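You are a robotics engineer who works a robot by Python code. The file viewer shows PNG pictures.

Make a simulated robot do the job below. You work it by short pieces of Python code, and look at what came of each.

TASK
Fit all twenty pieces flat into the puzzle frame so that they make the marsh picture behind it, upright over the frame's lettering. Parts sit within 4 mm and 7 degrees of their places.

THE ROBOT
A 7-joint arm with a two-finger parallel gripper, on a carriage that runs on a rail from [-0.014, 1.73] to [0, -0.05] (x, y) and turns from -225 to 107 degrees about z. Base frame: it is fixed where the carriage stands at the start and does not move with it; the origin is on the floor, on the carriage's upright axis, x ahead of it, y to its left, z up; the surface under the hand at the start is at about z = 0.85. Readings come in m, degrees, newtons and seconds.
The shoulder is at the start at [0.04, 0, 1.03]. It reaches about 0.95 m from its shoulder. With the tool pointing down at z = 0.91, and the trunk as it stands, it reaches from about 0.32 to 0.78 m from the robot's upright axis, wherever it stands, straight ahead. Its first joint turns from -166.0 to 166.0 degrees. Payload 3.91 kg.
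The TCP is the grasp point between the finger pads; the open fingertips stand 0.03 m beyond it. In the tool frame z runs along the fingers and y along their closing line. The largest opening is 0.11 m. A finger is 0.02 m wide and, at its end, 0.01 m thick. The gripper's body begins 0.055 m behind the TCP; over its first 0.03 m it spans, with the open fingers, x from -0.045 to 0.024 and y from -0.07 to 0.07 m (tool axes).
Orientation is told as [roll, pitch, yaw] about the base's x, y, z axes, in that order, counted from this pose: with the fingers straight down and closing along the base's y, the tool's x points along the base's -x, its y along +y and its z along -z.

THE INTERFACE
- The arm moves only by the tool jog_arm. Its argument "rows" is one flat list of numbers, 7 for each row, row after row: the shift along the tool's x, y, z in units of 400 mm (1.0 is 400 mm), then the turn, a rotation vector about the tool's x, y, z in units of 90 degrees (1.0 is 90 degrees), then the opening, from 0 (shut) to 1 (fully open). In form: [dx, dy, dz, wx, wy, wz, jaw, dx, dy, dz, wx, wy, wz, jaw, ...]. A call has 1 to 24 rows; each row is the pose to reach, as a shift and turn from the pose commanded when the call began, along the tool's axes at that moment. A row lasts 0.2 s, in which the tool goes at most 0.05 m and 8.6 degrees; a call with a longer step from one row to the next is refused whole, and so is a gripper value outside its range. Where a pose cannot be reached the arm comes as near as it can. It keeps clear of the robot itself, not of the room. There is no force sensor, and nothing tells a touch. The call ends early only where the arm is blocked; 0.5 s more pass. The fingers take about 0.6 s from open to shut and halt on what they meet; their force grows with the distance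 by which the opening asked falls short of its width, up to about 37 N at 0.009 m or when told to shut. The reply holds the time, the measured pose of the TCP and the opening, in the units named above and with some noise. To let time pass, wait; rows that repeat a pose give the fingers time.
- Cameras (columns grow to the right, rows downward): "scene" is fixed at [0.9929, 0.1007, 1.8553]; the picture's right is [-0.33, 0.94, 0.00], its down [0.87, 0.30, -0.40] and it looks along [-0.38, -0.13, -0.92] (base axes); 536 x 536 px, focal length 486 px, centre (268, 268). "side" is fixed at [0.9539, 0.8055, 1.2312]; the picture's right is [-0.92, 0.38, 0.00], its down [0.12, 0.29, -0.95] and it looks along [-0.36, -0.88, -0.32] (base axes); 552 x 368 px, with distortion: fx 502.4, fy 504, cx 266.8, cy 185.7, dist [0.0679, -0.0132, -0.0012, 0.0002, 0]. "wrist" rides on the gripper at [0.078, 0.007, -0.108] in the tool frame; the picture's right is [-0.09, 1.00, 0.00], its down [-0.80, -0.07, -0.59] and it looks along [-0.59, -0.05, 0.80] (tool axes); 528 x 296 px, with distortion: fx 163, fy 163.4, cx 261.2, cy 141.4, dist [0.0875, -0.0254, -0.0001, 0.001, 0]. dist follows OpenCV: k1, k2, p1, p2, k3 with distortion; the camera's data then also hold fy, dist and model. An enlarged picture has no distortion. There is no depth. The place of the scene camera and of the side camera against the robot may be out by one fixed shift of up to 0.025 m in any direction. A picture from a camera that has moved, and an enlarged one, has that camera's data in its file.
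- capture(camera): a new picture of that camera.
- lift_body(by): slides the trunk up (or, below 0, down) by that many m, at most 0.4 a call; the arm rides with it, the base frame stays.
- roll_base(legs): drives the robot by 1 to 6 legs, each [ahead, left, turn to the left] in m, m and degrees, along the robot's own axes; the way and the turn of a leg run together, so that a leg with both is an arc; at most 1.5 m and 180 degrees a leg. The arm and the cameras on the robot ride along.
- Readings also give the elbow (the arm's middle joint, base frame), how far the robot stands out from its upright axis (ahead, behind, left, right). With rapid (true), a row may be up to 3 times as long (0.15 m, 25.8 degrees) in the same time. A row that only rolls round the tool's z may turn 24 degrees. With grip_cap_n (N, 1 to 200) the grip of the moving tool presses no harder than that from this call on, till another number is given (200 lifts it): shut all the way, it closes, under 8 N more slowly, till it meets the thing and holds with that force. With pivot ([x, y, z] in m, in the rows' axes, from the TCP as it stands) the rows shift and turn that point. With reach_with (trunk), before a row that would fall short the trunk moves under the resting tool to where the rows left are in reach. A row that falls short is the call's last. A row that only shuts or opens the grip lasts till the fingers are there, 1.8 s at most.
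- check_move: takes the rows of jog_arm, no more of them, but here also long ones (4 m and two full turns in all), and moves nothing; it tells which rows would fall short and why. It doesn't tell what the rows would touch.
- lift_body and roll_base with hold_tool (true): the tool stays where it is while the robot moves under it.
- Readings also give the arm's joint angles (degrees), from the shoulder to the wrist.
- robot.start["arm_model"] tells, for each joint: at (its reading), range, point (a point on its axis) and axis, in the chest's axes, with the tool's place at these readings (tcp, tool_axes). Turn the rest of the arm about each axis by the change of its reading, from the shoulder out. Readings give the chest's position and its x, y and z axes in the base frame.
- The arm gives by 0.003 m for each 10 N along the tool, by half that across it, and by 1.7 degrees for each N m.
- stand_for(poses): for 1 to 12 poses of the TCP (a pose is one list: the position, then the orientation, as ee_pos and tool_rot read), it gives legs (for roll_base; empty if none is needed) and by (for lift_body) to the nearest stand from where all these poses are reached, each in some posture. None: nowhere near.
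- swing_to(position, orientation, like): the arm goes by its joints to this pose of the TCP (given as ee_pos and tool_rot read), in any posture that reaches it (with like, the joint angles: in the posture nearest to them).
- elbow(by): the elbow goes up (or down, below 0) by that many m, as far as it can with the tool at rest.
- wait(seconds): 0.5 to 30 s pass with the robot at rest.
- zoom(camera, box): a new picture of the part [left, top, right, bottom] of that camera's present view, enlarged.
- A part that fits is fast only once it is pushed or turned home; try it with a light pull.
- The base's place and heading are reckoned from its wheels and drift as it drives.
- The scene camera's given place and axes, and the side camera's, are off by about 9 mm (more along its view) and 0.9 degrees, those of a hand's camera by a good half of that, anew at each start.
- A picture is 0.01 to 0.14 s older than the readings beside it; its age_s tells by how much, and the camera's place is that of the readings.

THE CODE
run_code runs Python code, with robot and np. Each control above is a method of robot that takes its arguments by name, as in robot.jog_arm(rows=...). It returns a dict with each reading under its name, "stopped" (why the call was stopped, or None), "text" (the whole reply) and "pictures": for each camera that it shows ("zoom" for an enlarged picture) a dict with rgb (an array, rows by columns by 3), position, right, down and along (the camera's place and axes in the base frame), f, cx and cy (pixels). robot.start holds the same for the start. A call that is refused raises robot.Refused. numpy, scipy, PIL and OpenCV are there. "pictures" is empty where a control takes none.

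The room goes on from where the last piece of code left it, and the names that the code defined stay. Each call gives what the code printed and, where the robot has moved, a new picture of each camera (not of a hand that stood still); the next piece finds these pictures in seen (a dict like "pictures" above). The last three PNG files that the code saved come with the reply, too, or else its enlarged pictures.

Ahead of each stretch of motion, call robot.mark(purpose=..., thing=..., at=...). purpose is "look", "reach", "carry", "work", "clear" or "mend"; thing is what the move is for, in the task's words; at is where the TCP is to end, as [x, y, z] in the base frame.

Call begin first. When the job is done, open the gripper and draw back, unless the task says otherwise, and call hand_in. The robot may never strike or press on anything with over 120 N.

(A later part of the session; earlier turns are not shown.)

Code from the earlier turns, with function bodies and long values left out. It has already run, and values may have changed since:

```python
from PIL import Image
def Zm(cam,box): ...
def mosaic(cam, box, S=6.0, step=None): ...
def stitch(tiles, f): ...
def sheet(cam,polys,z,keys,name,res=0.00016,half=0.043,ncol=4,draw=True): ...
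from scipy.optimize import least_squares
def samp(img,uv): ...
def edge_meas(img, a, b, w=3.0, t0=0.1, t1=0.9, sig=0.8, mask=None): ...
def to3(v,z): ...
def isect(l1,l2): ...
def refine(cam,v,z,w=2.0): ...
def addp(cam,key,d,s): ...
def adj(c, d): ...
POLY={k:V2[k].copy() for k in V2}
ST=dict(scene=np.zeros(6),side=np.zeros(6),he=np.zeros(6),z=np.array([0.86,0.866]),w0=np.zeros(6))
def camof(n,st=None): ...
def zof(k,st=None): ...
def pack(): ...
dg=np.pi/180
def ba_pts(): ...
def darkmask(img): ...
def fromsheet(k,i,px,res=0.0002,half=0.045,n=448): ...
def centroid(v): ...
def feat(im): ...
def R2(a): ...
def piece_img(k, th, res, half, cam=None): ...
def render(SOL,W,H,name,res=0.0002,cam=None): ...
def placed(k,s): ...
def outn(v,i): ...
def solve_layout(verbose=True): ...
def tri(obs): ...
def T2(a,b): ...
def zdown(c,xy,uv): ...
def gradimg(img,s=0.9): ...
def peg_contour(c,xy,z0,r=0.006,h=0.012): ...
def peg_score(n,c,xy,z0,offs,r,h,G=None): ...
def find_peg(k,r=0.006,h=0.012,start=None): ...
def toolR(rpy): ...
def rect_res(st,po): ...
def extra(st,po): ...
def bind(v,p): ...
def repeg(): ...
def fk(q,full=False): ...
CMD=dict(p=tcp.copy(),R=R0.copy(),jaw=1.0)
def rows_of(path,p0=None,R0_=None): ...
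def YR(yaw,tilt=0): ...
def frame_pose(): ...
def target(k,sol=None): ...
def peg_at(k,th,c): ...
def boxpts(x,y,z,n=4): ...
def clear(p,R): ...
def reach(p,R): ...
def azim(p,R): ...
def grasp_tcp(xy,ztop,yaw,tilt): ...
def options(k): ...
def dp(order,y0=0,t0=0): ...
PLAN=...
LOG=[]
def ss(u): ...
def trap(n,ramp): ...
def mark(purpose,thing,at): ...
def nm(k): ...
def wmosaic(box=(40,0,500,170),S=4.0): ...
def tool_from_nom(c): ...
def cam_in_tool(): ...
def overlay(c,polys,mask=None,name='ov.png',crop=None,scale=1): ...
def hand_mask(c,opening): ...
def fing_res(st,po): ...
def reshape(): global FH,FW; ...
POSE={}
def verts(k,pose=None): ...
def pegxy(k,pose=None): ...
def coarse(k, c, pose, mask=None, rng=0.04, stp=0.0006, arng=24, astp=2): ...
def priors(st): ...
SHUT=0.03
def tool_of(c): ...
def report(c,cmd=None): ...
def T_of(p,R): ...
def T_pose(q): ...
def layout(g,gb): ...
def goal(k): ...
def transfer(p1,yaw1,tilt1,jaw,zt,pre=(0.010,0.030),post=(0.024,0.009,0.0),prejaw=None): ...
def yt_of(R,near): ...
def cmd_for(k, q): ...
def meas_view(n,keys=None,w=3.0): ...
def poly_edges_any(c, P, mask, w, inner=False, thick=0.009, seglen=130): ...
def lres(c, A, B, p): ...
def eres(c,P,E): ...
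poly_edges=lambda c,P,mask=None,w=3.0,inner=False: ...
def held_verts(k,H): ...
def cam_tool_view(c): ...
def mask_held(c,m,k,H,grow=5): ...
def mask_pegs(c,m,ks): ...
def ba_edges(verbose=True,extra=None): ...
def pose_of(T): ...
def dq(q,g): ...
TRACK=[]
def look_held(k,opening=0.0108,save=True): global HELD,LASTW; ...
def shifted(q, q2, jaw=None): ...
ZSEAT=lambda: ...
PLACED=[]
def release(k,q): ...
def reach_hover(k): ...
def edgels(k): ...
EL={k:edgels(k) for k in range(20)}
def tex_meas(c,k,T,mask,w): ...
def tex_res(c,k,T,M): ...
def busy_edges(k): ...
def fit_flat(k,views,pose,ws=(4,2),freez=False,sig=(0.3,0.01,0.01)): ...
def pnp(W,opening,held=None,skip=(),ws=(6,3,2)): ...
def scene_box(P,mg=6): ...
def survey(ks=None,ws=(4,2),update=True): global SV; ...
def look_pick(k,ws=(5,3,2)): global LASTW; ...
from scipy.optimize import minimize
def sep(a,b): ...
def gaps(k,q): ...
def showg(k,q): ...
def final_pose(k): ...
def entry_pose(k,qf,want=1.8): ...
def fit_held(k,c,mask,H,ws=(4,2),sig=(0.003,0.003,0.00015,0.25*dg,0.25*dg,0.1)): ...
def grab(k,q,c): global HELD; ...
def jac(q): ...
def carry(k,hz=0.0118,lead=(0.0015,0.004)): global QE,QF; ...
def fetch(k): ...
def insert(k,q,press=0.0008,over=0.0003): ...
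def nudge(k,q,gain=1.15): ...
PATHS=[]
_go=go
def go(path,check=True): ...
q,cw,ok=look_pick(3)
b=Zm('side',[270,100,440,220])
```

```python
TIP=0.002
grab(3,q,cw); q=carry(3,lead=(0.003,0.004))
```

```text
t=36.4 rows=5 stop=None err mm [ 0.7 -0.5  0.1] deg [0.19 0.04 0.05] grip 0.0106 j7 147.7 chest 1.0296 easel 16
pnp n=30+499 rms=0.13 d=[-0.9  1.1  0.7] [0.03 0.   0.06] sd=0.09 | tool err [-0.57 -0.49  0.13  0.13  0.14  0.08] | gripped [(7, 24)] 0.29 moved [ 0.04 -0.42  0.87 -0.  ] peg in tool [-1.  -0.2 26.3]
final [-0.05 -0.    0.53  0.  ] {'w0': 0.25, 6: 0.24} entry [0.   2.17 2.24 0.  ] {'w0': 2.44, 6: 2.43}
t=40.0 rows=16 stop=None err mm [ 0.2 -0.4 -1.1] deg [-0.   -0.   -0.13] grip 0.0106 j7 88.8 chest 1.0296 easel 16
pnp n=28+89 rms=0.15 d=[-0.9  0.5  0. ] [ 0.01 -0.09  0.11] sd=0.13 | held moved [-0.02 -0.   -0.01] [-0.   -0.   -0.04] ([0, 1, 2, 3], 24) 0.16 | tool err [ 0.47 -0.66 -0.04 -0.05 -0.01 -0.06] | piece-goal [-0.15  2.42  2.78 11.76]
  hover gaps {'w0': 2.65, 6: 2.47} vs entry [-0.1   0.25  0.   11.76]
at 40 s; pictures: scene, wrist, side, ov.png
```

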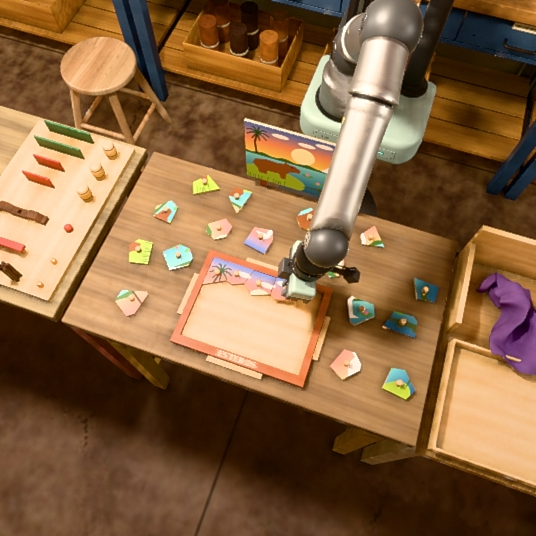

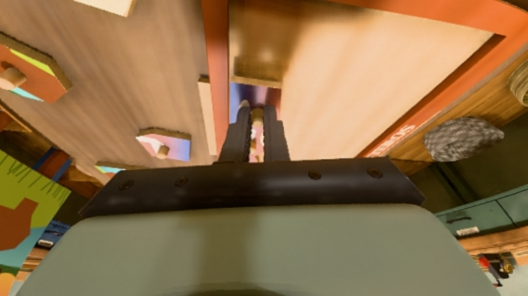

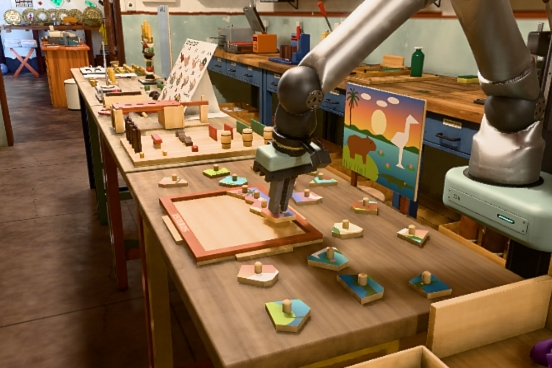

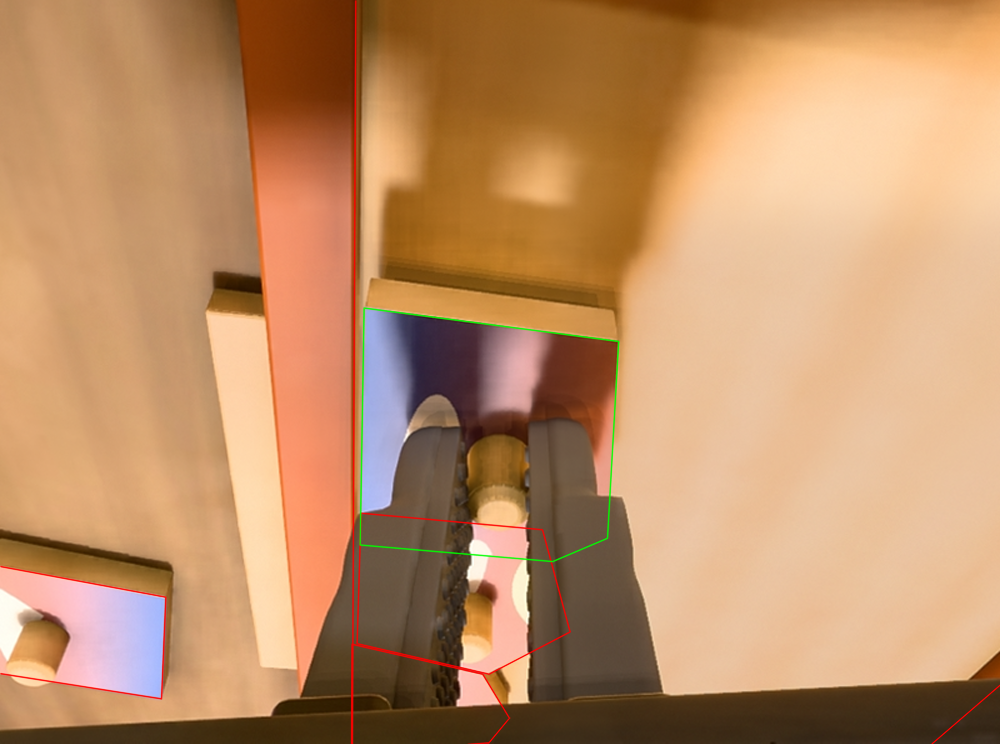

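```python
def nominal(k): th,c=target(k); return np.r_[th,c,ZSEAT()]
def settle(k,q,over=0.0009,tol=1.3):
    q=insert(k,q,over=over); d=dq(q,QF); dn=dq(q,nominal(k)); print('  vs true place',dn)
    assert -0.9<d[3]<1.2 and abs(d[0])<1.5,'not flat'
    assert np.hypot(dn[1],dn[2])<3.2 and max(d[1],d[2])<tol,'off'
    release(k,q); return q
carry.__defaults__=(0.0118,(0.003,0.004))
settle(3,q); q=fetch(8)
```

```text
t=41.3 rows=5 stop=None err mm [1.2 0.1 0.5] deg [ 0.02 -0.09 -0.1 ] grip 0.0106 j7 88.9 chest 1.0296 easel 156
pnp n=22+81 rms=0.19 d=[ 0.3  0.5 -0.6] [ 0.17 -0.06  0.02] sd=0.17 | held moved [-0.03 -0.01 -0.  ] [-0.    0.    0.06] ([2, 3], 24) 0.12 | tool err [ 0.65 -0.15  1.    0.03 -0.06 -0.11] | piece-goal [-0.05 -0.5   0.47  0.23]
  seated gaps {'w0': -0.24, 6: 0.19} vs final [ 0.   -0.49 -0.07  0.23]
  vs true place [-0.05 -0.38 -1.08  0.23]
t=42.6 rows=3 stop=None err mm [-0.3 -0.9  0.1] deg [ 0.02 -0.09 -0.1 ] grip 0.0262 j7 88.3 chest 1.0295 easel 156
t=44.9 rows=9 stop=None err mm [ 0.5 -1.8  0.1] deg [-0.03  0.09 -0.1 ] grip 0.0262 j7 45.5 chest 1.0296 easel 68
pnp n=29+755 rms=0.15 d=[ 0.2  0.7 -1. ] [ 0.13 -0.08  0.09] sd=0.13 | tool err [ 0.58 -2.26  0.91 -0.11  0.02 -0.06] | piece 8 [(3, 63)] 81 0.09 moved [-0.   0.1 -0.   0. ]
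 survey 10 [(2, 263)] 282 0.03 moved [ 0.04 -0.26 -0.05] vs goal [-0.1  -0.48  0.3 ] 
 survey 0 [(2, 125)] 125 0.06 moved [ 0.05 -0.3  -0.06] vs goal [ 0.03 -0.83  0.57] 
 survey 6 [(2, 102)] 113 0.1 moved [ 0.04 -0.35 -0.05] vs goal [-0.34  0.67  0.5 ] 
 survey 3 [(2, 97)] 97 0.05 moved [-0.01 -0.35  0.11] vs goal [-0.06 -0.85  0.58] 
t=47.4 rows=5 stop=None err mm [ 1.8 -1.5 -0.5] deg [-0.03  0.09 -0.1 ] grip 0.0108 j7 45.4 chest 1.0296 easel 67
pnp n=21+691 rms=0.12 d=[ 0.3  0.  -0.5] [-0.04  0.02  0.02] sd=0.14 | tool err [ 0.83 -1.44  0.23 -0.21  0.02 -0.07] | gripped [(5, 18)] 0.36 moved [-0.03  0.56  0.06  0.  ] peg in tool [-0.7  0.1 23.8]
final [-0.01  0.07 -0.05  0.  ] {0: 1.0, 6: 0.25} entry [ 0.    2.26 -0.76  0.  ] {0: 2.7, 6: 2.5}
t=50.4 rows=13 stop=None err mm [ 0.8 -1.1 -0.7] deg [ 0.1  -0.02 -0.12] grip 0.0108 j7 8.3 chest 1.0296 easel 67
pnp n=28+912 rms=0.14 d=[-0.5 -0.7 -0.7] [-0.02 -0.03 -0.03] sd=0.12 | held moved [-0.01 -0.02 -0.  ] [ 0.    0.   -0.07] ([0, 1, 4, 5], 18) 0.25 | tool err [ 0.63 -0.18 -0.7   0.03 -0.18 -0.14] | piece-goal [-0.21  2.84 -0.29 11.1 ]
  hover gaps {0: 3.35, 6: 2.55} vs entry [-0.21  0.51  0.52 11.1 ]
at 50 s; pictures: scene, wrist, side, sv.png, ov.png
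```

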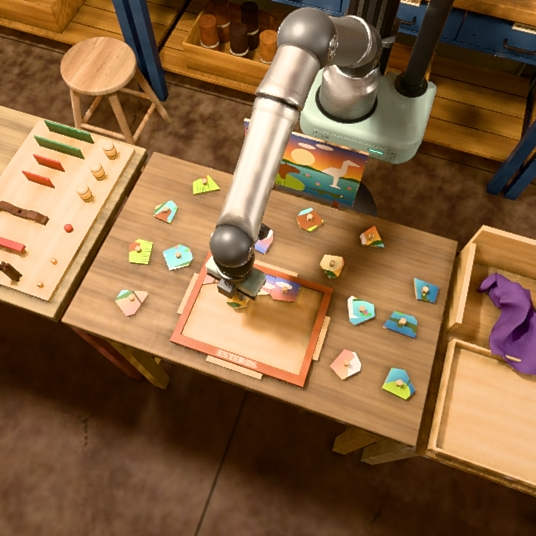

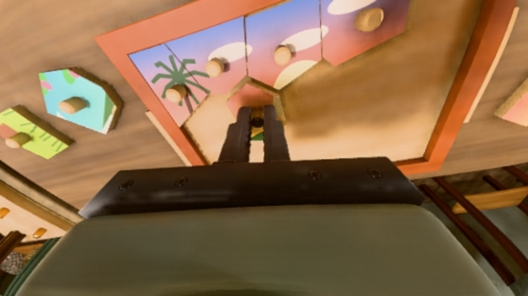

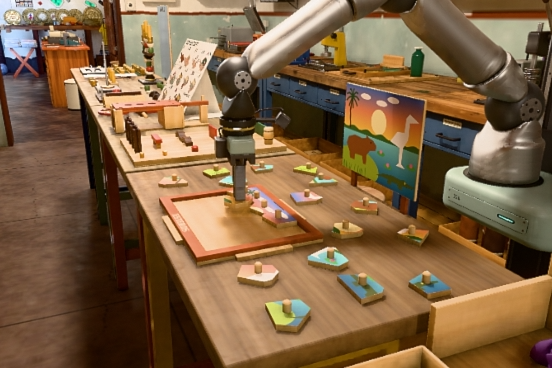

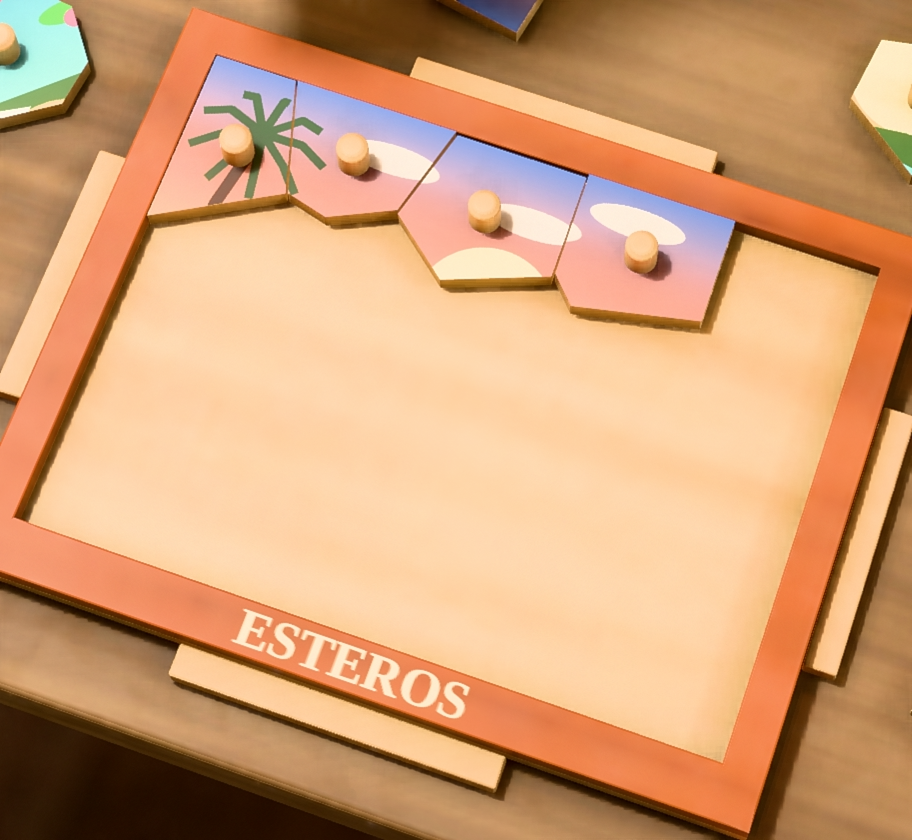

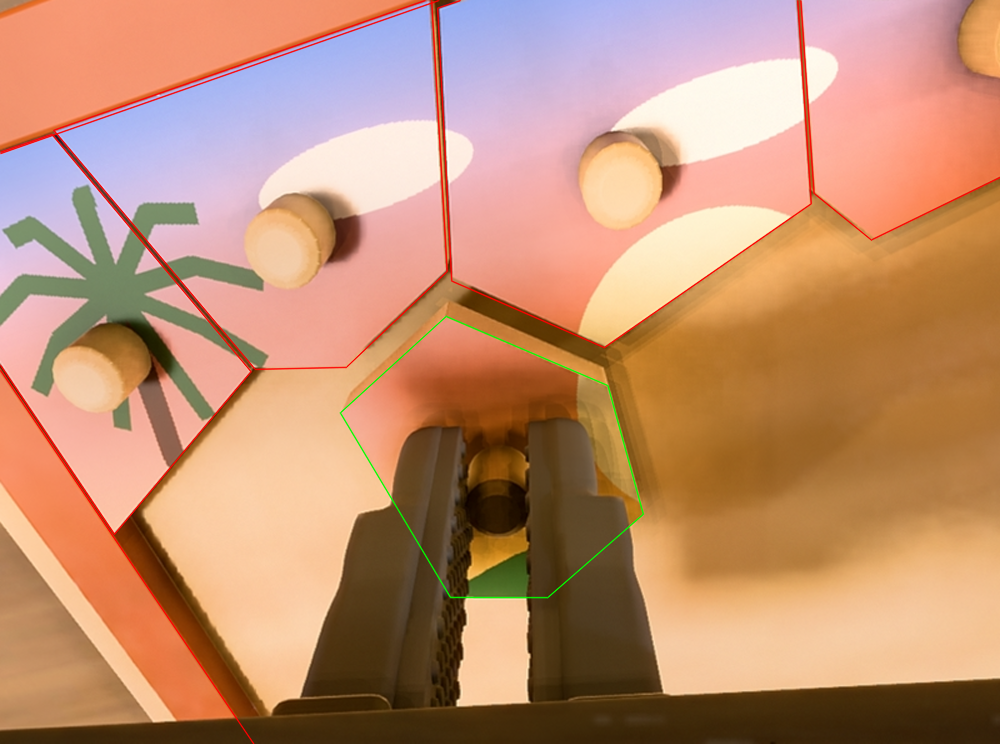

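```python
FR0={k:POLY[k].copy() for k in('fi','fo')}; FC=FR0['fi'].mean(0); FX=np.zeros(3)
def frame_at(x): return {k:(FR0[k]-FC)@R2(x[0]).T+FC+x[1:] for k in FR0}
def fit_frame(c,x):
    for w in(4,2):
        F=frame_at(x); E=poly_edges(c,to3(F['fo'],zof('fo')),None,w)
        s=least_squares(lambda x:eres(c,to3(frame_at(x)['fo'],zof('fo')),E)/0.4,x,loss='soft_l1',x_scale=[0.005,.001,.001]); x=s.x
    return x,len(E),len(set(e[0] for e in E)),np.sqrt((s.fun**2).mean())*0.4
FREF=fit_frame(camof('scene'),np.zeros(3)); print(FREF); print(fit_frame(SV,np.zeros(3)))
def update_frame():
    global FX
    x,n,ns,e=fit_frame(SV,FX+FREF[0])
    if ns>=3 and e<0.6:
        if np.abs((x-FREF[0]-FX)*[130,1000,1000]).max()>0.12: print(' frame now',np.round((x-FREF[0])*[1/dg,1000,1000],2))
        FX=x-FREF[0]; POLY.update(frame_at(FX))
    else: print(' frame not seen',n,ns,e)
def survey(ks=None,ws=(4,2),update=True):
    global SV
    SV=adj(stitch(mosaic('scene',[168,246,338,392]),486*6),ST['scene']); update_frame(); m=mask_pegs(SV,np.full(SV['rgb'].shape[:2],255,np.uint8),PLACED)
    for k in (ks or PLACED):
        q,n,e=fit_flat(k,[(SV,m)],POSE[k],ws=ws,sig=(2*dg,0.002,0.002)); good=n[0][1]>0.4*len(EL[k][0]) and e<0.4
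        d=dq(q,POSE[k])
        if k==PLACED[-1] or not good or np.abs(d).max()>0.25: print(' survey',k,n,len(EL[k][0]),e,'moved',d[:3],'vs true place',dq(q,nominal(k))[:3],'' if good else 'NOT SEEN')
        if good and update: POSE[k]=q
update_frame(); QF=final_pose(8); QF[1:3]=goal(8)[1:3]; QE=entry_pose(8,QF); print(showg(8,QF))
settle(8,q); q=fetch(17)
```

```text
(array([0.0006, 0.    , 0.    ]), 18, 3, np.float64(0.41455011494174654))
(array([ 0.0002, -0.0004, -0.    ]), 17, 3, np.float64(0.254171684959348))
 frame now [-0.02 -0.48 -0.03]
{0: 0.51, 6: -0.21}
t=51.6 rows=5 stop=None err mm [ 1.6  0.3 -0.2] deg [-0.12 -0.08  0.2 ] grip 0.0108 j7 8.0 chest 1.0297 easel 174
pnp n=25+784 rms=0.17 d=[ 0.1 -0.6  0.4] [-0.08  0.01 -0.07] sd=0.12 | held moved [-0.03  0.01  0.  ] [-0.   -0.    0.08] ([4, 5], 18) 0.09 | tool err [ 0.71 -0.25  0.02  0.03 -0.22  0.15] | piece-goal [ 0.35 -0.81  0.02 -0.08]
  seated gaps {0: -0.24, 6: -0.93} vs final [ 0.36 -0.81  0.02 -0.08]
  vs true place [ 0.35 -1.23 -0.61 -0.08]
t=52.9 rows=3 stop=None err mm [ 1.8 -0.7  0.7] deg [ 0.08 -0.12  0.1 ] grip 0.0267 j7 7.7 chest 1.0296 easel 174
t=55.2 rows=9 stop=None err mm [ 1.3 -1.   1.2] deg [ 0.13  0.18 -0.18] grip 0.0267 j7 -11.0 chest 1.0296 easel 177
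pnp n=5+0 rms=0.13 d=[0.1 0.9 0. ] [-0.05  0.01  0.14] sd=0.50 | tool err [ 0.63 -1.1  -0.06  0.24  0.1  -0.2 ] | piece 17 [(7, 114)] 152 0.37 moved [-0.11  0.03 -0.51 -0.  ]
 survey 6 [(1, 103)] 113 0.03 moved [ 0.19 -0.6   0.14] vs true place [-0.13  0.65 -0.43] 
 survey 8 [(3, 81)] 81 0.1 moved [ 0.21 -0.2   0.06] vs true place [ 0.54 -1.41 -0.65] 
t=56.9 rows=5 stop=None err mm [-0.  -0.3 -1.2] deg [ 0.15  0.28 -0.08] grip 0.0108 j7 -11.0 chest 1.0296 easel 256
pnp n=3+10 rms=0.19 d=[ 0.3  0.4 -0. ] [-0.05  0.04  0.13] sd=0.42 | tool err [ 0.3   0.04 -1.63  0.25  0.02 -0.09] | gripped [(6, 71)] 0.33 moved [-0.08  0.1   1.02 -0.  ] peg in tool [-0.7 -0.1 24.1]
final [0.13 0.18 0.06 0.  ] {'w3': 0.24, 10: 0.49, 0: 0.89, 8: 0.24} entry [0.   2.48 0.21 0.  ] {'w3': 0.42, 10: 2.75, 0: 3.25, 8: 0.42}
t=61.5 rows=21 stop=None err mm [ 1.2 -0.1 -2. ] deg [ 0.05 -0.09 -0.25] grip 0.0108 j7 -118.8 chest 1.0295 easel 227
pnp n=29+519 rms=0.13 d=[-0.2  1.4  0.2] [ 0.05 -0.   -0.06] sd=0.12 | held moved [-0.01 -0.03 -0.01] [-0.02  0.01  0.16] ([0, 1, 2, 4, 5], 72) 0.32 | tool err [-0.49  1.24 -0.64  0.1  -0.03 -0.26] | piece-goal [ 0.04  2.02  2.25 11.16]
  hover gaps {'w3': 2.4, 10: 3.18, 0: 2.16, 8: -1.67} vs entry [-0.09 -0.64  1.98 11.16]
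at 61 s; pictures: scene, wrist, side, sv.png, ov.png
```

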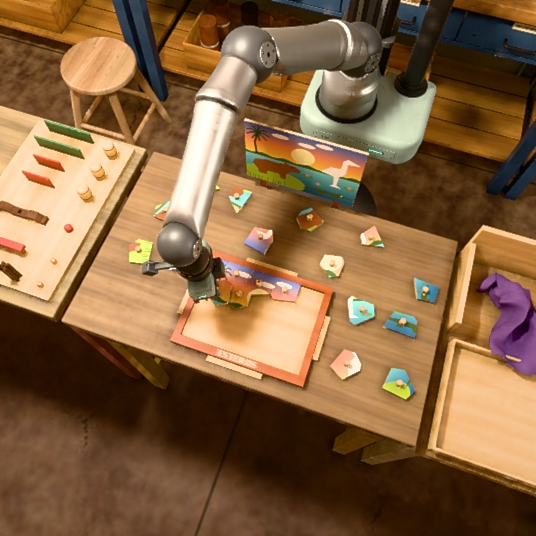

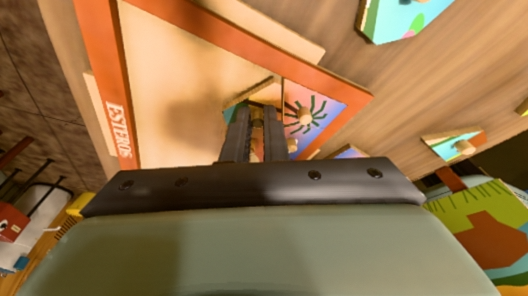

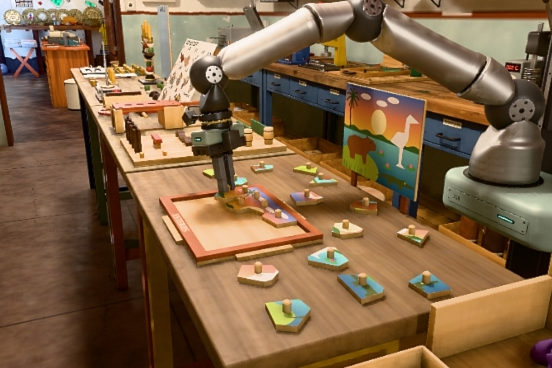

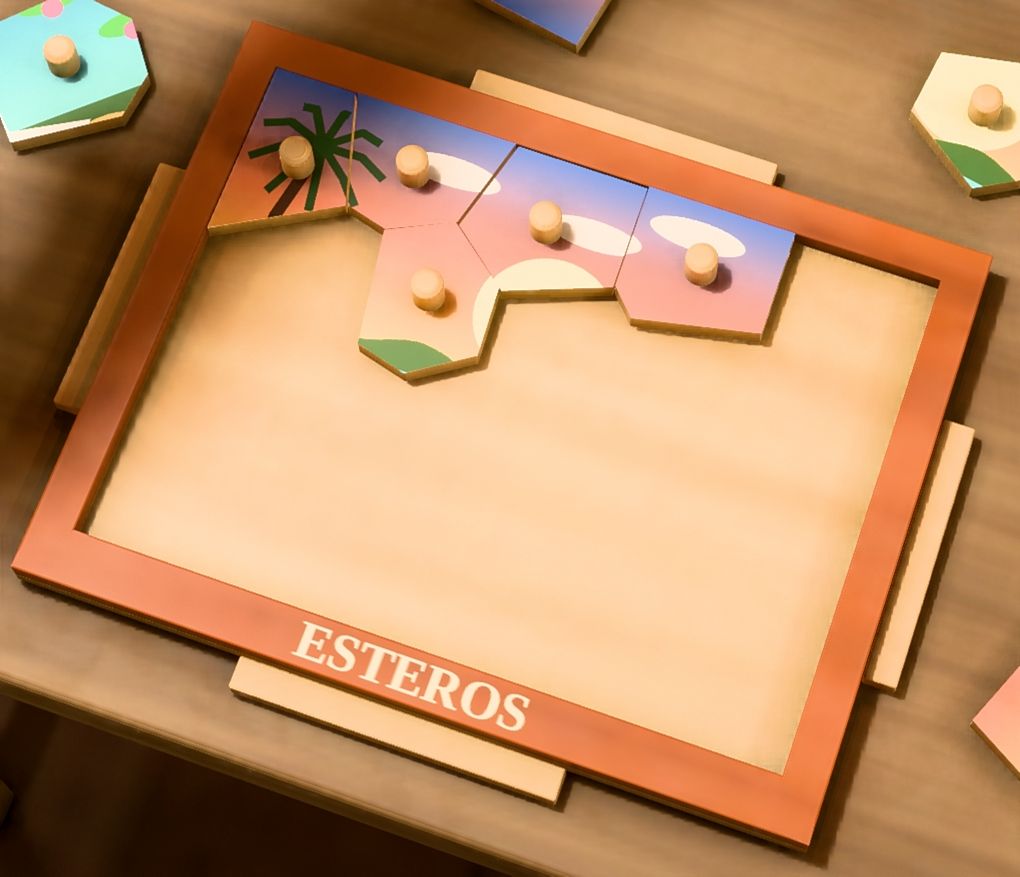

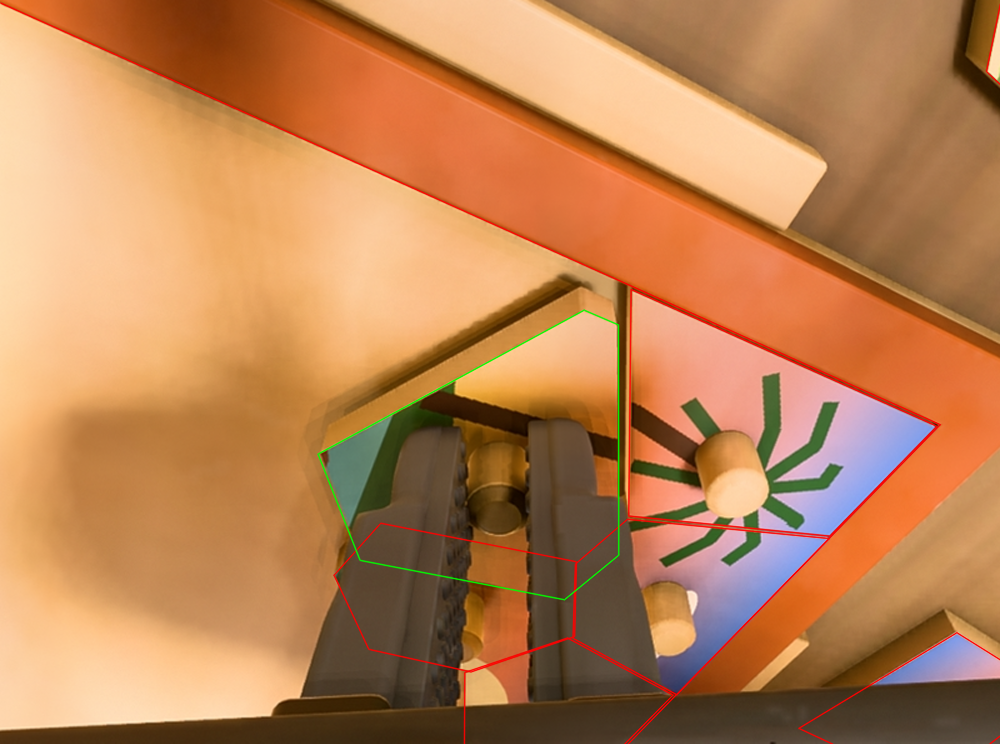

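```python
def entry_pose(k,qf,want=1.9,pen=0.03):
    def cost(x):
        G=np.array(list(gaps(k,qf+[0,x[0]/1000,x[1]/1000,0]).values())+[0.012])*1000
        return pen*np.hypot(x[0],x[1])+0.0003*(x[0]**2+x[1]**2)+np.log(np.exp(-G*5).sum()+np.exp(-want*5))/5
    x=minimize(cost,np.ones(2)*0.5,method='Nelder-Mead',options=dict(xatol=0.02,fatol=1e-5,initial_simplex=np.array([[0,0],[2,0],[0,1.]]))).x
    return qf+[0,x[0]/1000,x[1]/1000,0]
QE=entry_pose(17,QF); print(dq(QE,QF),showg(17,QE))
def insert(k,q,press=0.0008,over=0.0009):
    ge=min(gaps(k,QE).values()); qi=QE.copy()
    for a in np.linspace(0,1,11):
        qi=np.r_[QF[0],q[1:3]+(QE-q)[1:3]*a,QF[3]]
        if min(gaps(k,qi).values())>=min(ge-0.0001,0.002): break
    mv=np.linalg.norm((qi-q)[1:3]); path=[]; d=(QF-qi)[1:3]; L=np.linalg.norm(d); qf=QF+np.r_[0,d/max(L,0.002)*over,0]
    if mv>0.008: path.append(shifted(q,np.r_[(qi[:3]+np.r_[qi[0],q[1:3]])/2,q[3]+0.0005]))
    if mv>0.0004: path.append(shifted(q,np.r_[qi[:3],max(q[3]-0.0006,QF[3]+0.011)]))
    path+=[shifted(q,qi+[0,0,0,0.007]),shifted(q,qi+[0,0,0,0.003])]
    for f in ((0.67,) if L<0.007 else (0.25,0.6,0.87)): path.append(shifted(q,qi+(qf-qi)*f+[0,0,0,0.0014]))
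    path+=[shifted(q,qf+[0,0,0,0.0006]),shifted(q,qf+[0,0,0,-press])]
    go(path); q=look_held(k); print('  seated gaps',showg(k,q),'vs final',dq(q,QF)); return q
mark('carry',nm(17),cmd_for(17,QF)[0]); q=insert(17,q); print(dq(q,nominal(17)))
```

```text
[ 0.   23.08  1.94  0.  ] {'w3': 1.97, 8: 1.97}
t=63.5 rows=9 stop=None err mm [ 2.2 -0.4 -0.3] deg [ 0.01 -0.22  0.14] grip 0.0108 j7 -119.5 chest 1.0295 easel 224
pnp n=22+494 rms=0.14 d=[0.5 1.9 0.8] [ 0.34  0.05 -0.04] sd=0.12 | held moved [-0.01  0.   -0.  ] [-0.01  0.01 -0.08] ([0, 5], 72) 0.2 | tool err [ 0.63  0.93  0.62 -0.03 -0.14  0.17] | piece-goal [ 0.47  0.39 -0.42  0.43]
  seated gaps {'w3': -0.27, 10: 0.31, 0: 1.22, 8: 0.88} vs final [ 0.34  0.21 -0.48  0.43]
[ 0.47  0.   -0.42  0.43]
at 63 s; pictures: scene, wrist, side, ov.png
```

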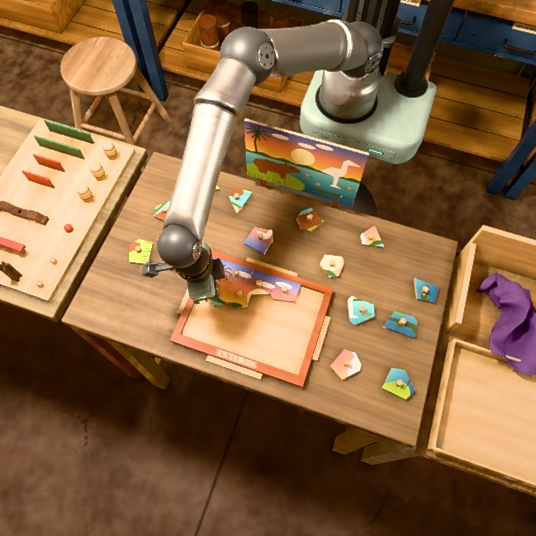

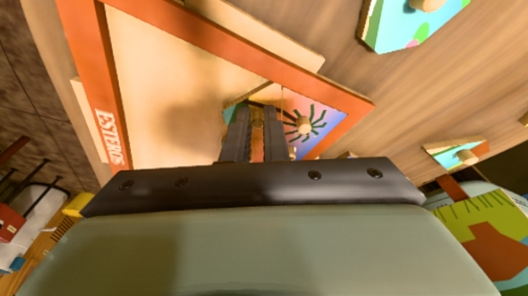

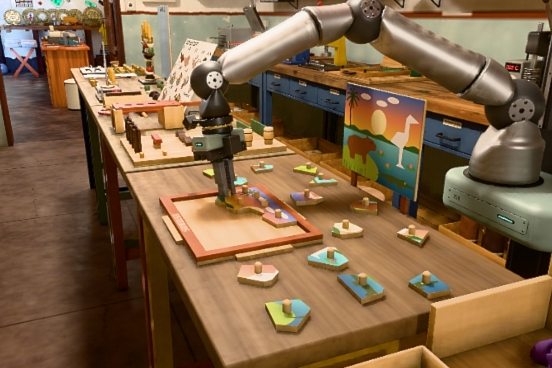

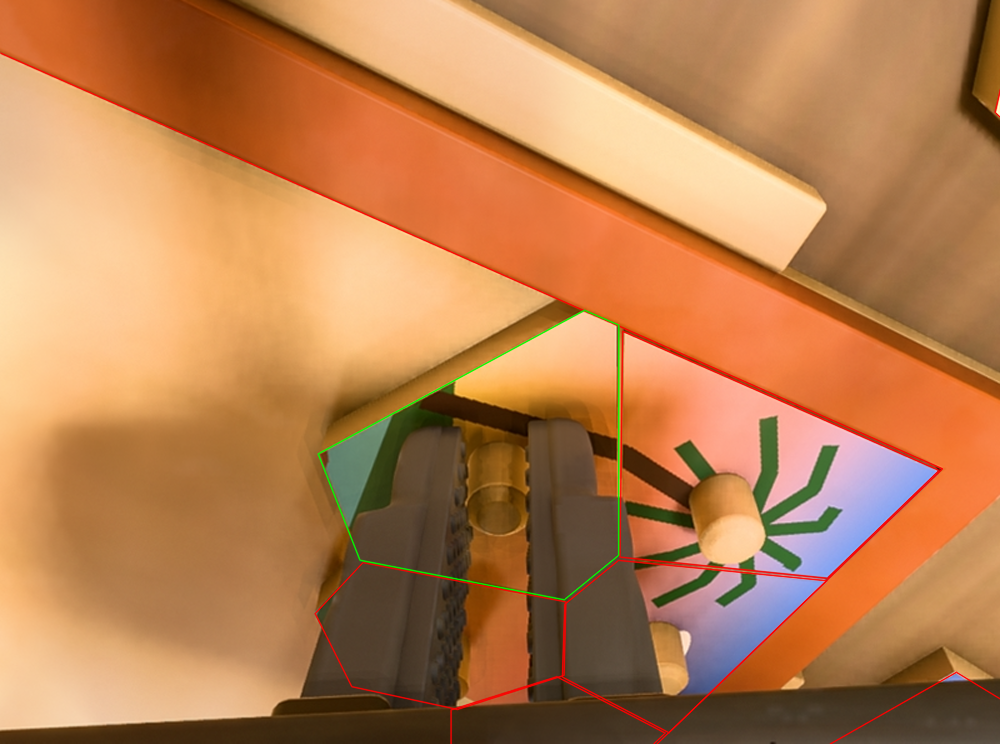

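```python
def dry(k,yaw,tilt):
    sv=dict(CMD); g,R=grasp_tcp(pegxy(k),POSE[k][3],yaw,tilt); qg=goal(k); turn=((qg[0]-POSE[k][0]+np.pi)%(2*np.pi)-np.pi)/dg
    g2,R2_=grasp_tcp(pegxy(k,qg),qg[3],yaw+turn,tilt); CMD.update(p=g,R=R,yaw=yaw,tilt=tilt)
    try:
        p=transfer(g2+[0.0058,0.007,0.0118],yaw+turn,tilt,SHUT,g2[2]+0.044,post=(0.022,0.008,0.0)); out=(len(p),round(min(clear(x[0],YR(x[1],x[2])) for x in p)*1000))
    except Exception as e: out=e
    CMD.update(sv); return out
for k,y,t in PLAN[6:]: print(k,y,t,dry(k,y,t))
assert dry(2,120,-10)[0]<=24
release(17,q); q=fetch(2)
```

```text
2 120 -10 (24, 15)
11 -10 0 (11, 36)
9 35 0 (26, 32)
18 0 0 (12, 215)
5 5 0 (12, 26)
7 0 0 (14, 95)
14 -35 0 (22, 146)
4 160 -14 (14, 13)
15 120 0 (10, 166)
13 105 0 (18, 231)
1 30 0 (16, 28)
19 25 -6 (14, 247)
16 -5 0 (13, 195)
12 0 0 (16, 169)
t=64.7 rows=3 stop=None err mm [ 0.  -1.6  0.9] deg [ 0.01 -0.22  0.14] grip 0.0269 j7 -119.7 chest 1.0295 easel 224
t=66.9 rows=9 stop=None err mm [-0.4  0.9  0.5] deg [-0.27  0.07 -0.17] grip 0.0269 j7 -129.3 chest 1.03 easel 16
pnp n=19+298 rms=0.14 d=[0.5 0.6 0.1] [-0.01 -0.01 -0.09] sd=0.11 | tool err [-0.45  1.25  0.33 -0.08  0.08 -0.23] | piece 2 [(6, 86)] 122 0.19 moved [-0.04  0.   -0.03 -0.  ]
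 frame now [-0.01 -0.56 -0.32]
 survey 10 [(0, 266)] 282 0.02 moved [ 0.2  -0.53 -0.68] vs true place [ 0.17 -0.28  0.09] 
 survey 0 [(0, 125)] 125 0.03 moved [-0.05 -0.16 -0.28] vs true place [ 0.04 -0.34  0.16] 
 survey 6 [(1, 102)] 113 0.02 moved [-0.02 -0.15 -0.29] vs true place [-0.15  0.56 -0.32] 
 survey 3 [(2, 97)] 97 0.05 moved [-0.03 -0.09 -0.27] vs true place [-0.09 -0.29 -0.93] 
 survey 8 [(2, 81)] 81 0.08 moved [-0.07 -0.16 -0.31] vs true place [ 0.47 -1.51 -0.57] 
 survey 17 [(1, 149)] 152 0.02 moved [ 0.86 -1.46  0.2 ] vs true place [ 1.33 -1.39  0.17] 
t=68.8 rows=5 stop=None err mm [-0.7  0.8 -0.3] deg [-0.22 -0.02  0.22] grip 0.0104 j7 -128.6 chest 1.0299 easel 16
pnp n=16+216 rms=0.16 d=[ 0.2  1.1 -0.8] [ 0.15 -0.01  0.05] sd=0.17 | tool err [-0.47  0.9  -0.55 -0.15  0.12  0.28] | gripped [(6, 35)] 0.4 moved [-0.25 -0.58 -0.05 -0.  ] peg in tool [-0.7  0.3 25. ]
final [0. 0. 0. 0.] {'w3': 0.31, 10: 6.66, 17: 0.51} entry [0.   4.   2.27 0.  ] {'w3': 2.55, 10: 11.26, 17: 2.56}
t=74.0 rows=24 stop=None err mm [ 0.6 -1.  -0.4] deg [-0.07 -0.07 -0.01] grip 0.0104 j7 37.8 chest 1.0299 easel 16
pnp n=29+985 rms=0.10 d=[ 0.6 -0.4 -0.8] [ 0.02 -0.06  0.08] sd=0.09 | held moved [-0.03 -0.04 -0.  ] [ 0.02 -0.01 -0.05] ([0, 1, 2, 3], 35) 0.32 | tool err [ 0.88 -0.61  0.05 -0.03 -0.12  0.01] | piece-goal [-0.04  4.72  2.31 11.86]
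  hover gaps {'w3': 2.61, 10: 11.9, 17: 3.12} vs entry [-0.04  0.72  0.04 11.86]
at 74 s; pictures: scene, wrist, side, sv.png, ov.png
```

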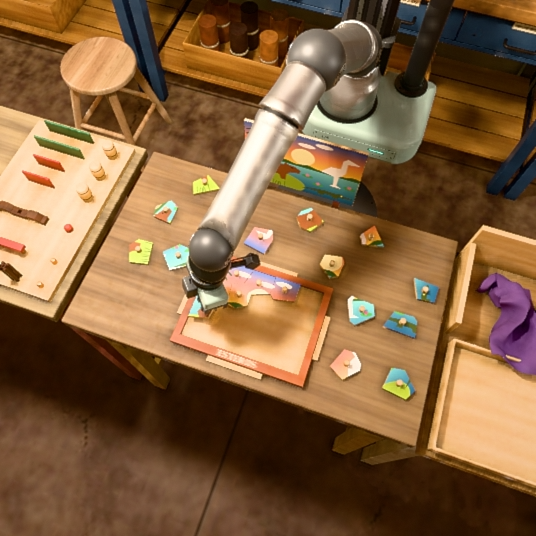

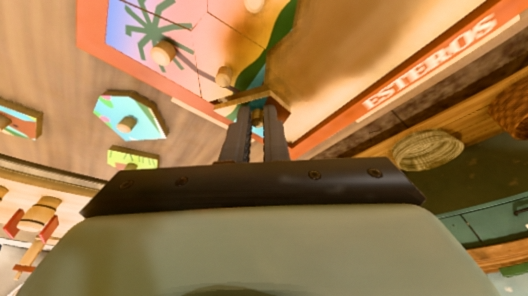

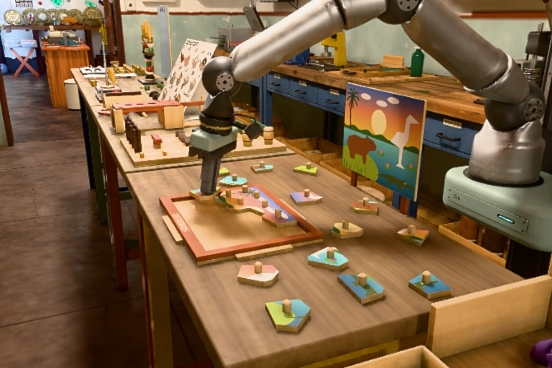

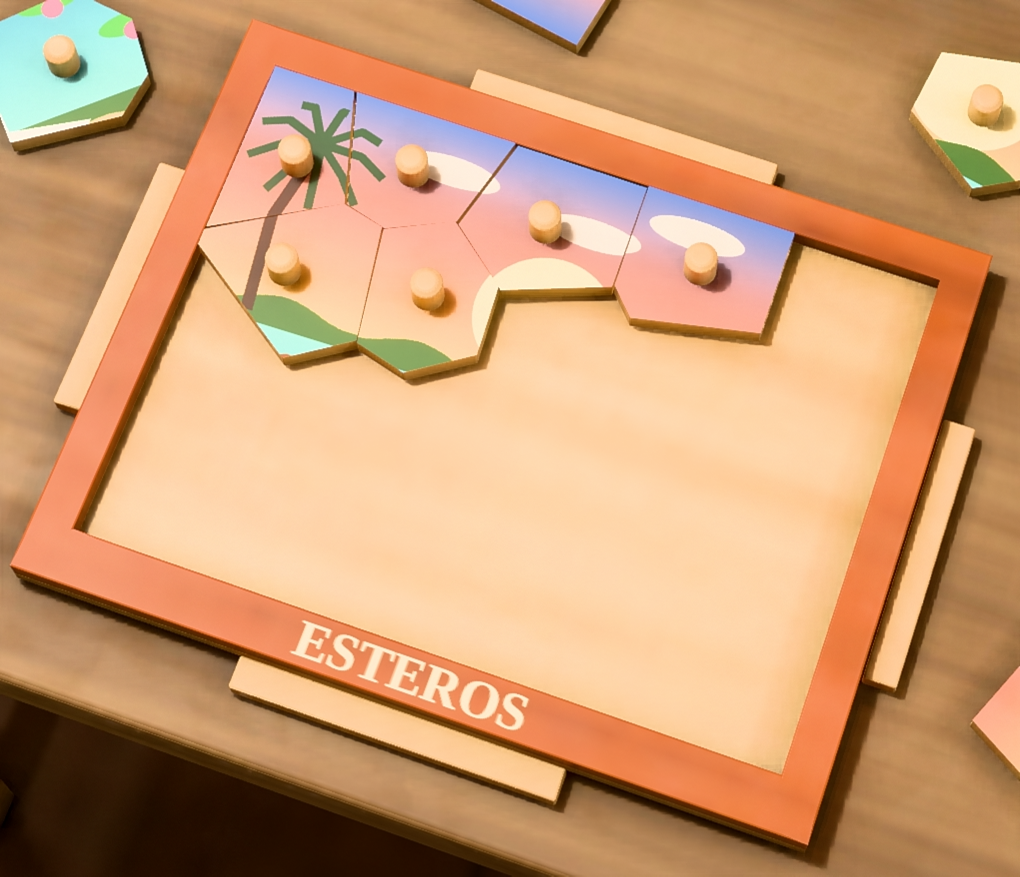

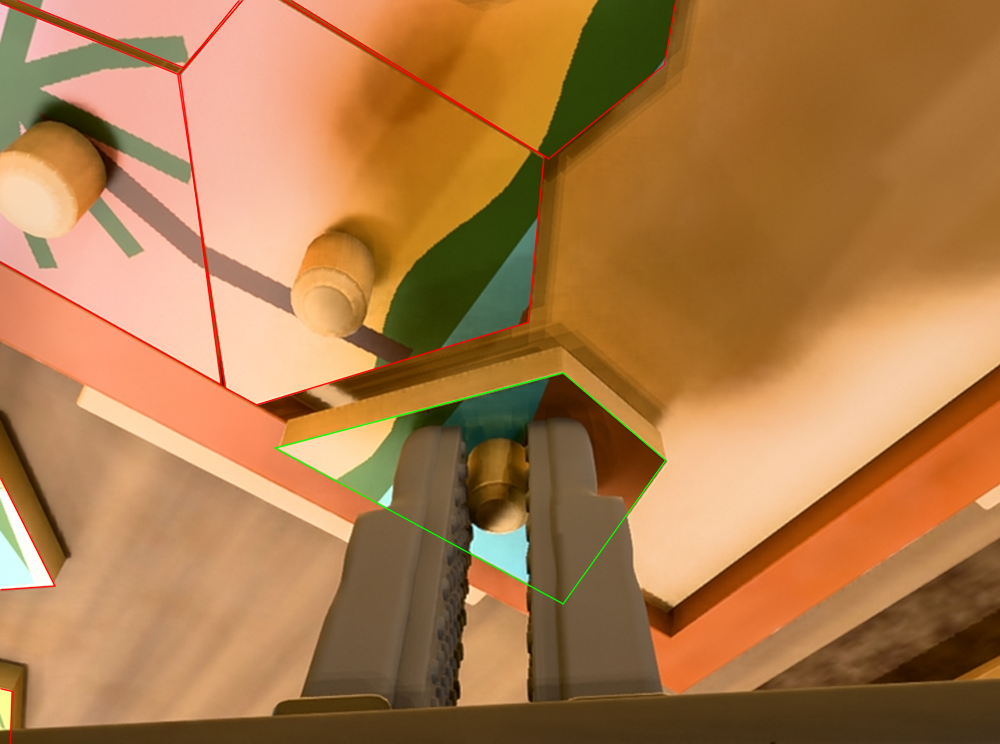

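```python
def transfer(p1,yaw1,tilt1,jaw,zt,pre=(0.010,0.030),post=(0.024,0.009,0.0)):
    p0=CMD['p']; y0,t0=CMD['yaw'],CMD['tilt']; D=np.linalg.norm((p1-p0)[:2])
    ang=np.hypot(yaw1-y0,tilt1-t0); za=p0[2]+(pre[-1] if pre else 0); zb=p1[2]+post[0]; zt=max(zt,za,zb)
    need=min(0.022,clear(p0,CMD['R'])-0.0015,clear(p1,YR(yaw1,tilt1))-0.0015)
    head=[(p0+[0,0,d],y0,t0,jaw) for d in pre]; tail=[(p1+[0,0,d],yaw1,tilt1,jaw) for d in post[1:]]
    Nt=max(4,int(np.ceil(D/0.044))+2); room=24-len(head)-len(tail)
    Nr=int(np.ceil(ang/8.57)); rr=1 if Nr+1<=room else 0; N=max(Nt,Nr+rr); assert N<=room,(N,room)
    best=None
    for bulge in(0,0.02,0.04,0.07,0.1):
      for a,b in sorted([(a,b) for a in range(0,N-Nt+1) for b in range(0,N-Nt+1-a) if a*b==0],key=sum):
        for ra,rb in sorted([(a,b) for a in range(0,N-Nr-rr+1) for b in range(0,N-Nr-rr+1-a) if a*b==0],key=sum):
            u=np.r_[np.zeros(a),trap(N-a-b,2),np.ones(b)]; v=np.r_[np.zeros(ra),trap(max(1,N-ra-rb),rr),np.ones(rb)][:N]
            s=np.arange(1,N+1); z=zt+(za-zt)*(1-np.minimum(1,s/2.5))**2+(zb-zt)*(1-np.minimum(1,(N-s)/2.5))**2
            mid=[(np.r_[p0[:2]+(p1-p0)[:2]*u[i]+[bulge*np.sin(np.pi*u[i]),0],z[i]],y0+(yaw1-y0)*v[i],t0+(tilt1-t0)*v[i],jaw) for i in range(N)]
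            path=head+mid+tail; P=np.array([p0]+[q[0] for q in path])
            if np.linalg.norm(np.diff(P,axis=0),axis=1).max()>0.0498: continue
            if max(reach(q[0],YR(q[1],q[2])) for q in path)>0.7335: continue
            cl=min(clear(q[0],YR(q[1],q[2])) for q in path)
            if cl>=need: return path
            if best is None or cl>best[0]: best=(cl,path)
    raise Exception(('no path',best and best[0],need))
print(dry(9,35,0))
settle(2,q,over=0.0006); q=fetch(11)
```

```text
(24, 30)
t=75.1 rows=5 stop=None err mm [ 0.9 -1.   0.9] deg [-0.    0.    0.05] grip 0.0104 j7 37.5 chest 1.03 easel 233
pnp n=30+862 rms=0.11 d=[ 0.5  1.  -0.1] [-0.02 -0.02  0.02] sd=0.08 | held moved [-0.01 -0.1   0.  ] [ 0.   -0.01  0.06] ([0, 3], 35) 0.25 | tool err [ 0.79 -0.49  0.54 -0.09 -0.19  0.07] | piece-goal [ 0.12 -0.6  -0.28 -0.29]
  seated gaps {'w3': -0.04, 10: 6.04, 17: 0.25} vs final [ 0.12 -0.6  -0.28 -0.29]
  vs true place [ 0.12 -1.46 -0.09 -0.29]
t=76.4 rows=3 stop=None err mm [-0.3  0.4 -1.2] deg [-0.    0.    0.05] grip 0.0266 j7 37.5 chest 1.0299 easel 233
t=78.8 rows=10 stop=None err mm [-0.8 -1.8  0.9] deg [-0.2   0.03 -0.1 ] grip 0.0266 j7 24.8 chest 1.0299 easel 37
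pnp n=24+414 rms=0.11 d=[ 0.9  0.2 -1.4] [-0.01 -0.09 -0.05] sd=0.12 | tool err [-0.37 -1.62 -0.27 -0.27 -0.01 -0.14] | piece 11 [(7, 71)] 120 0.08 moved [ 0.   -0.   -0.07  0.  ]
 survey 2 [(2, 122)] 122 0.05 moved [ 0.33 -0.61  0.34] vs true place [ 0.45 -2.07  0.24] 
t=80.4 rows=5 stop=None err mm [ 2.  -0.1 -0.8] deg [-0.2   0.03 -0.1 ] grip 0.0106 j7 25.0 chest 1.0299 easel 37
pnp n=20+338 rms=0.12 d=[-0.5 -0.7 -0.8] [-0.03  0.01 -0.05] sd=0.11 | tool err [ 1.48 -0.81  0.01 -0.24 -0.09 -0.16] | gripped [(7, 38)] 0.09 moved [-0.03  0.28  1.01  0.  ] peg in tool [ 1.6  0.  24.1]
final [-0.04  0.41  0.18  0.  ] {6: 0.25, 3: 1.27, 8: 0.26} entry [0.   4.39 2.46 0.  ] {6: 5.24, 3: 2.5, 8: 2.48}
t=83.0 rows=11 stop=None err mm [-0.6  0.8 -3.1] deg [-0.2   0.1  -0.21] grip 0.0106 j7 1.2 chest 1.03 easel 37
pnp n=29+896 rms=0.12 d=[ 1.7 -0.1  0.4] [ 0.09 -0.12 -0.1 ] sd=0.09 | held moved [ 0.02 -0.    0.  ] [-0.   -0.    0.02] ([0, 1, 2, 4, 5], 45) 0.1 | tool err [-0.44  0.4  -2.36 -0.16 -0.04 -0.17] | piece-goal [-0.18  4.2   3.65  9.44]
  hover gaps {6: 5.11, 3: 1.34, 8: 3.51} vs entry [-0.14 -0.6   1.01  9.44]
at 83 s; pictures: scene, wrist, side, sv.png, ov.png
```

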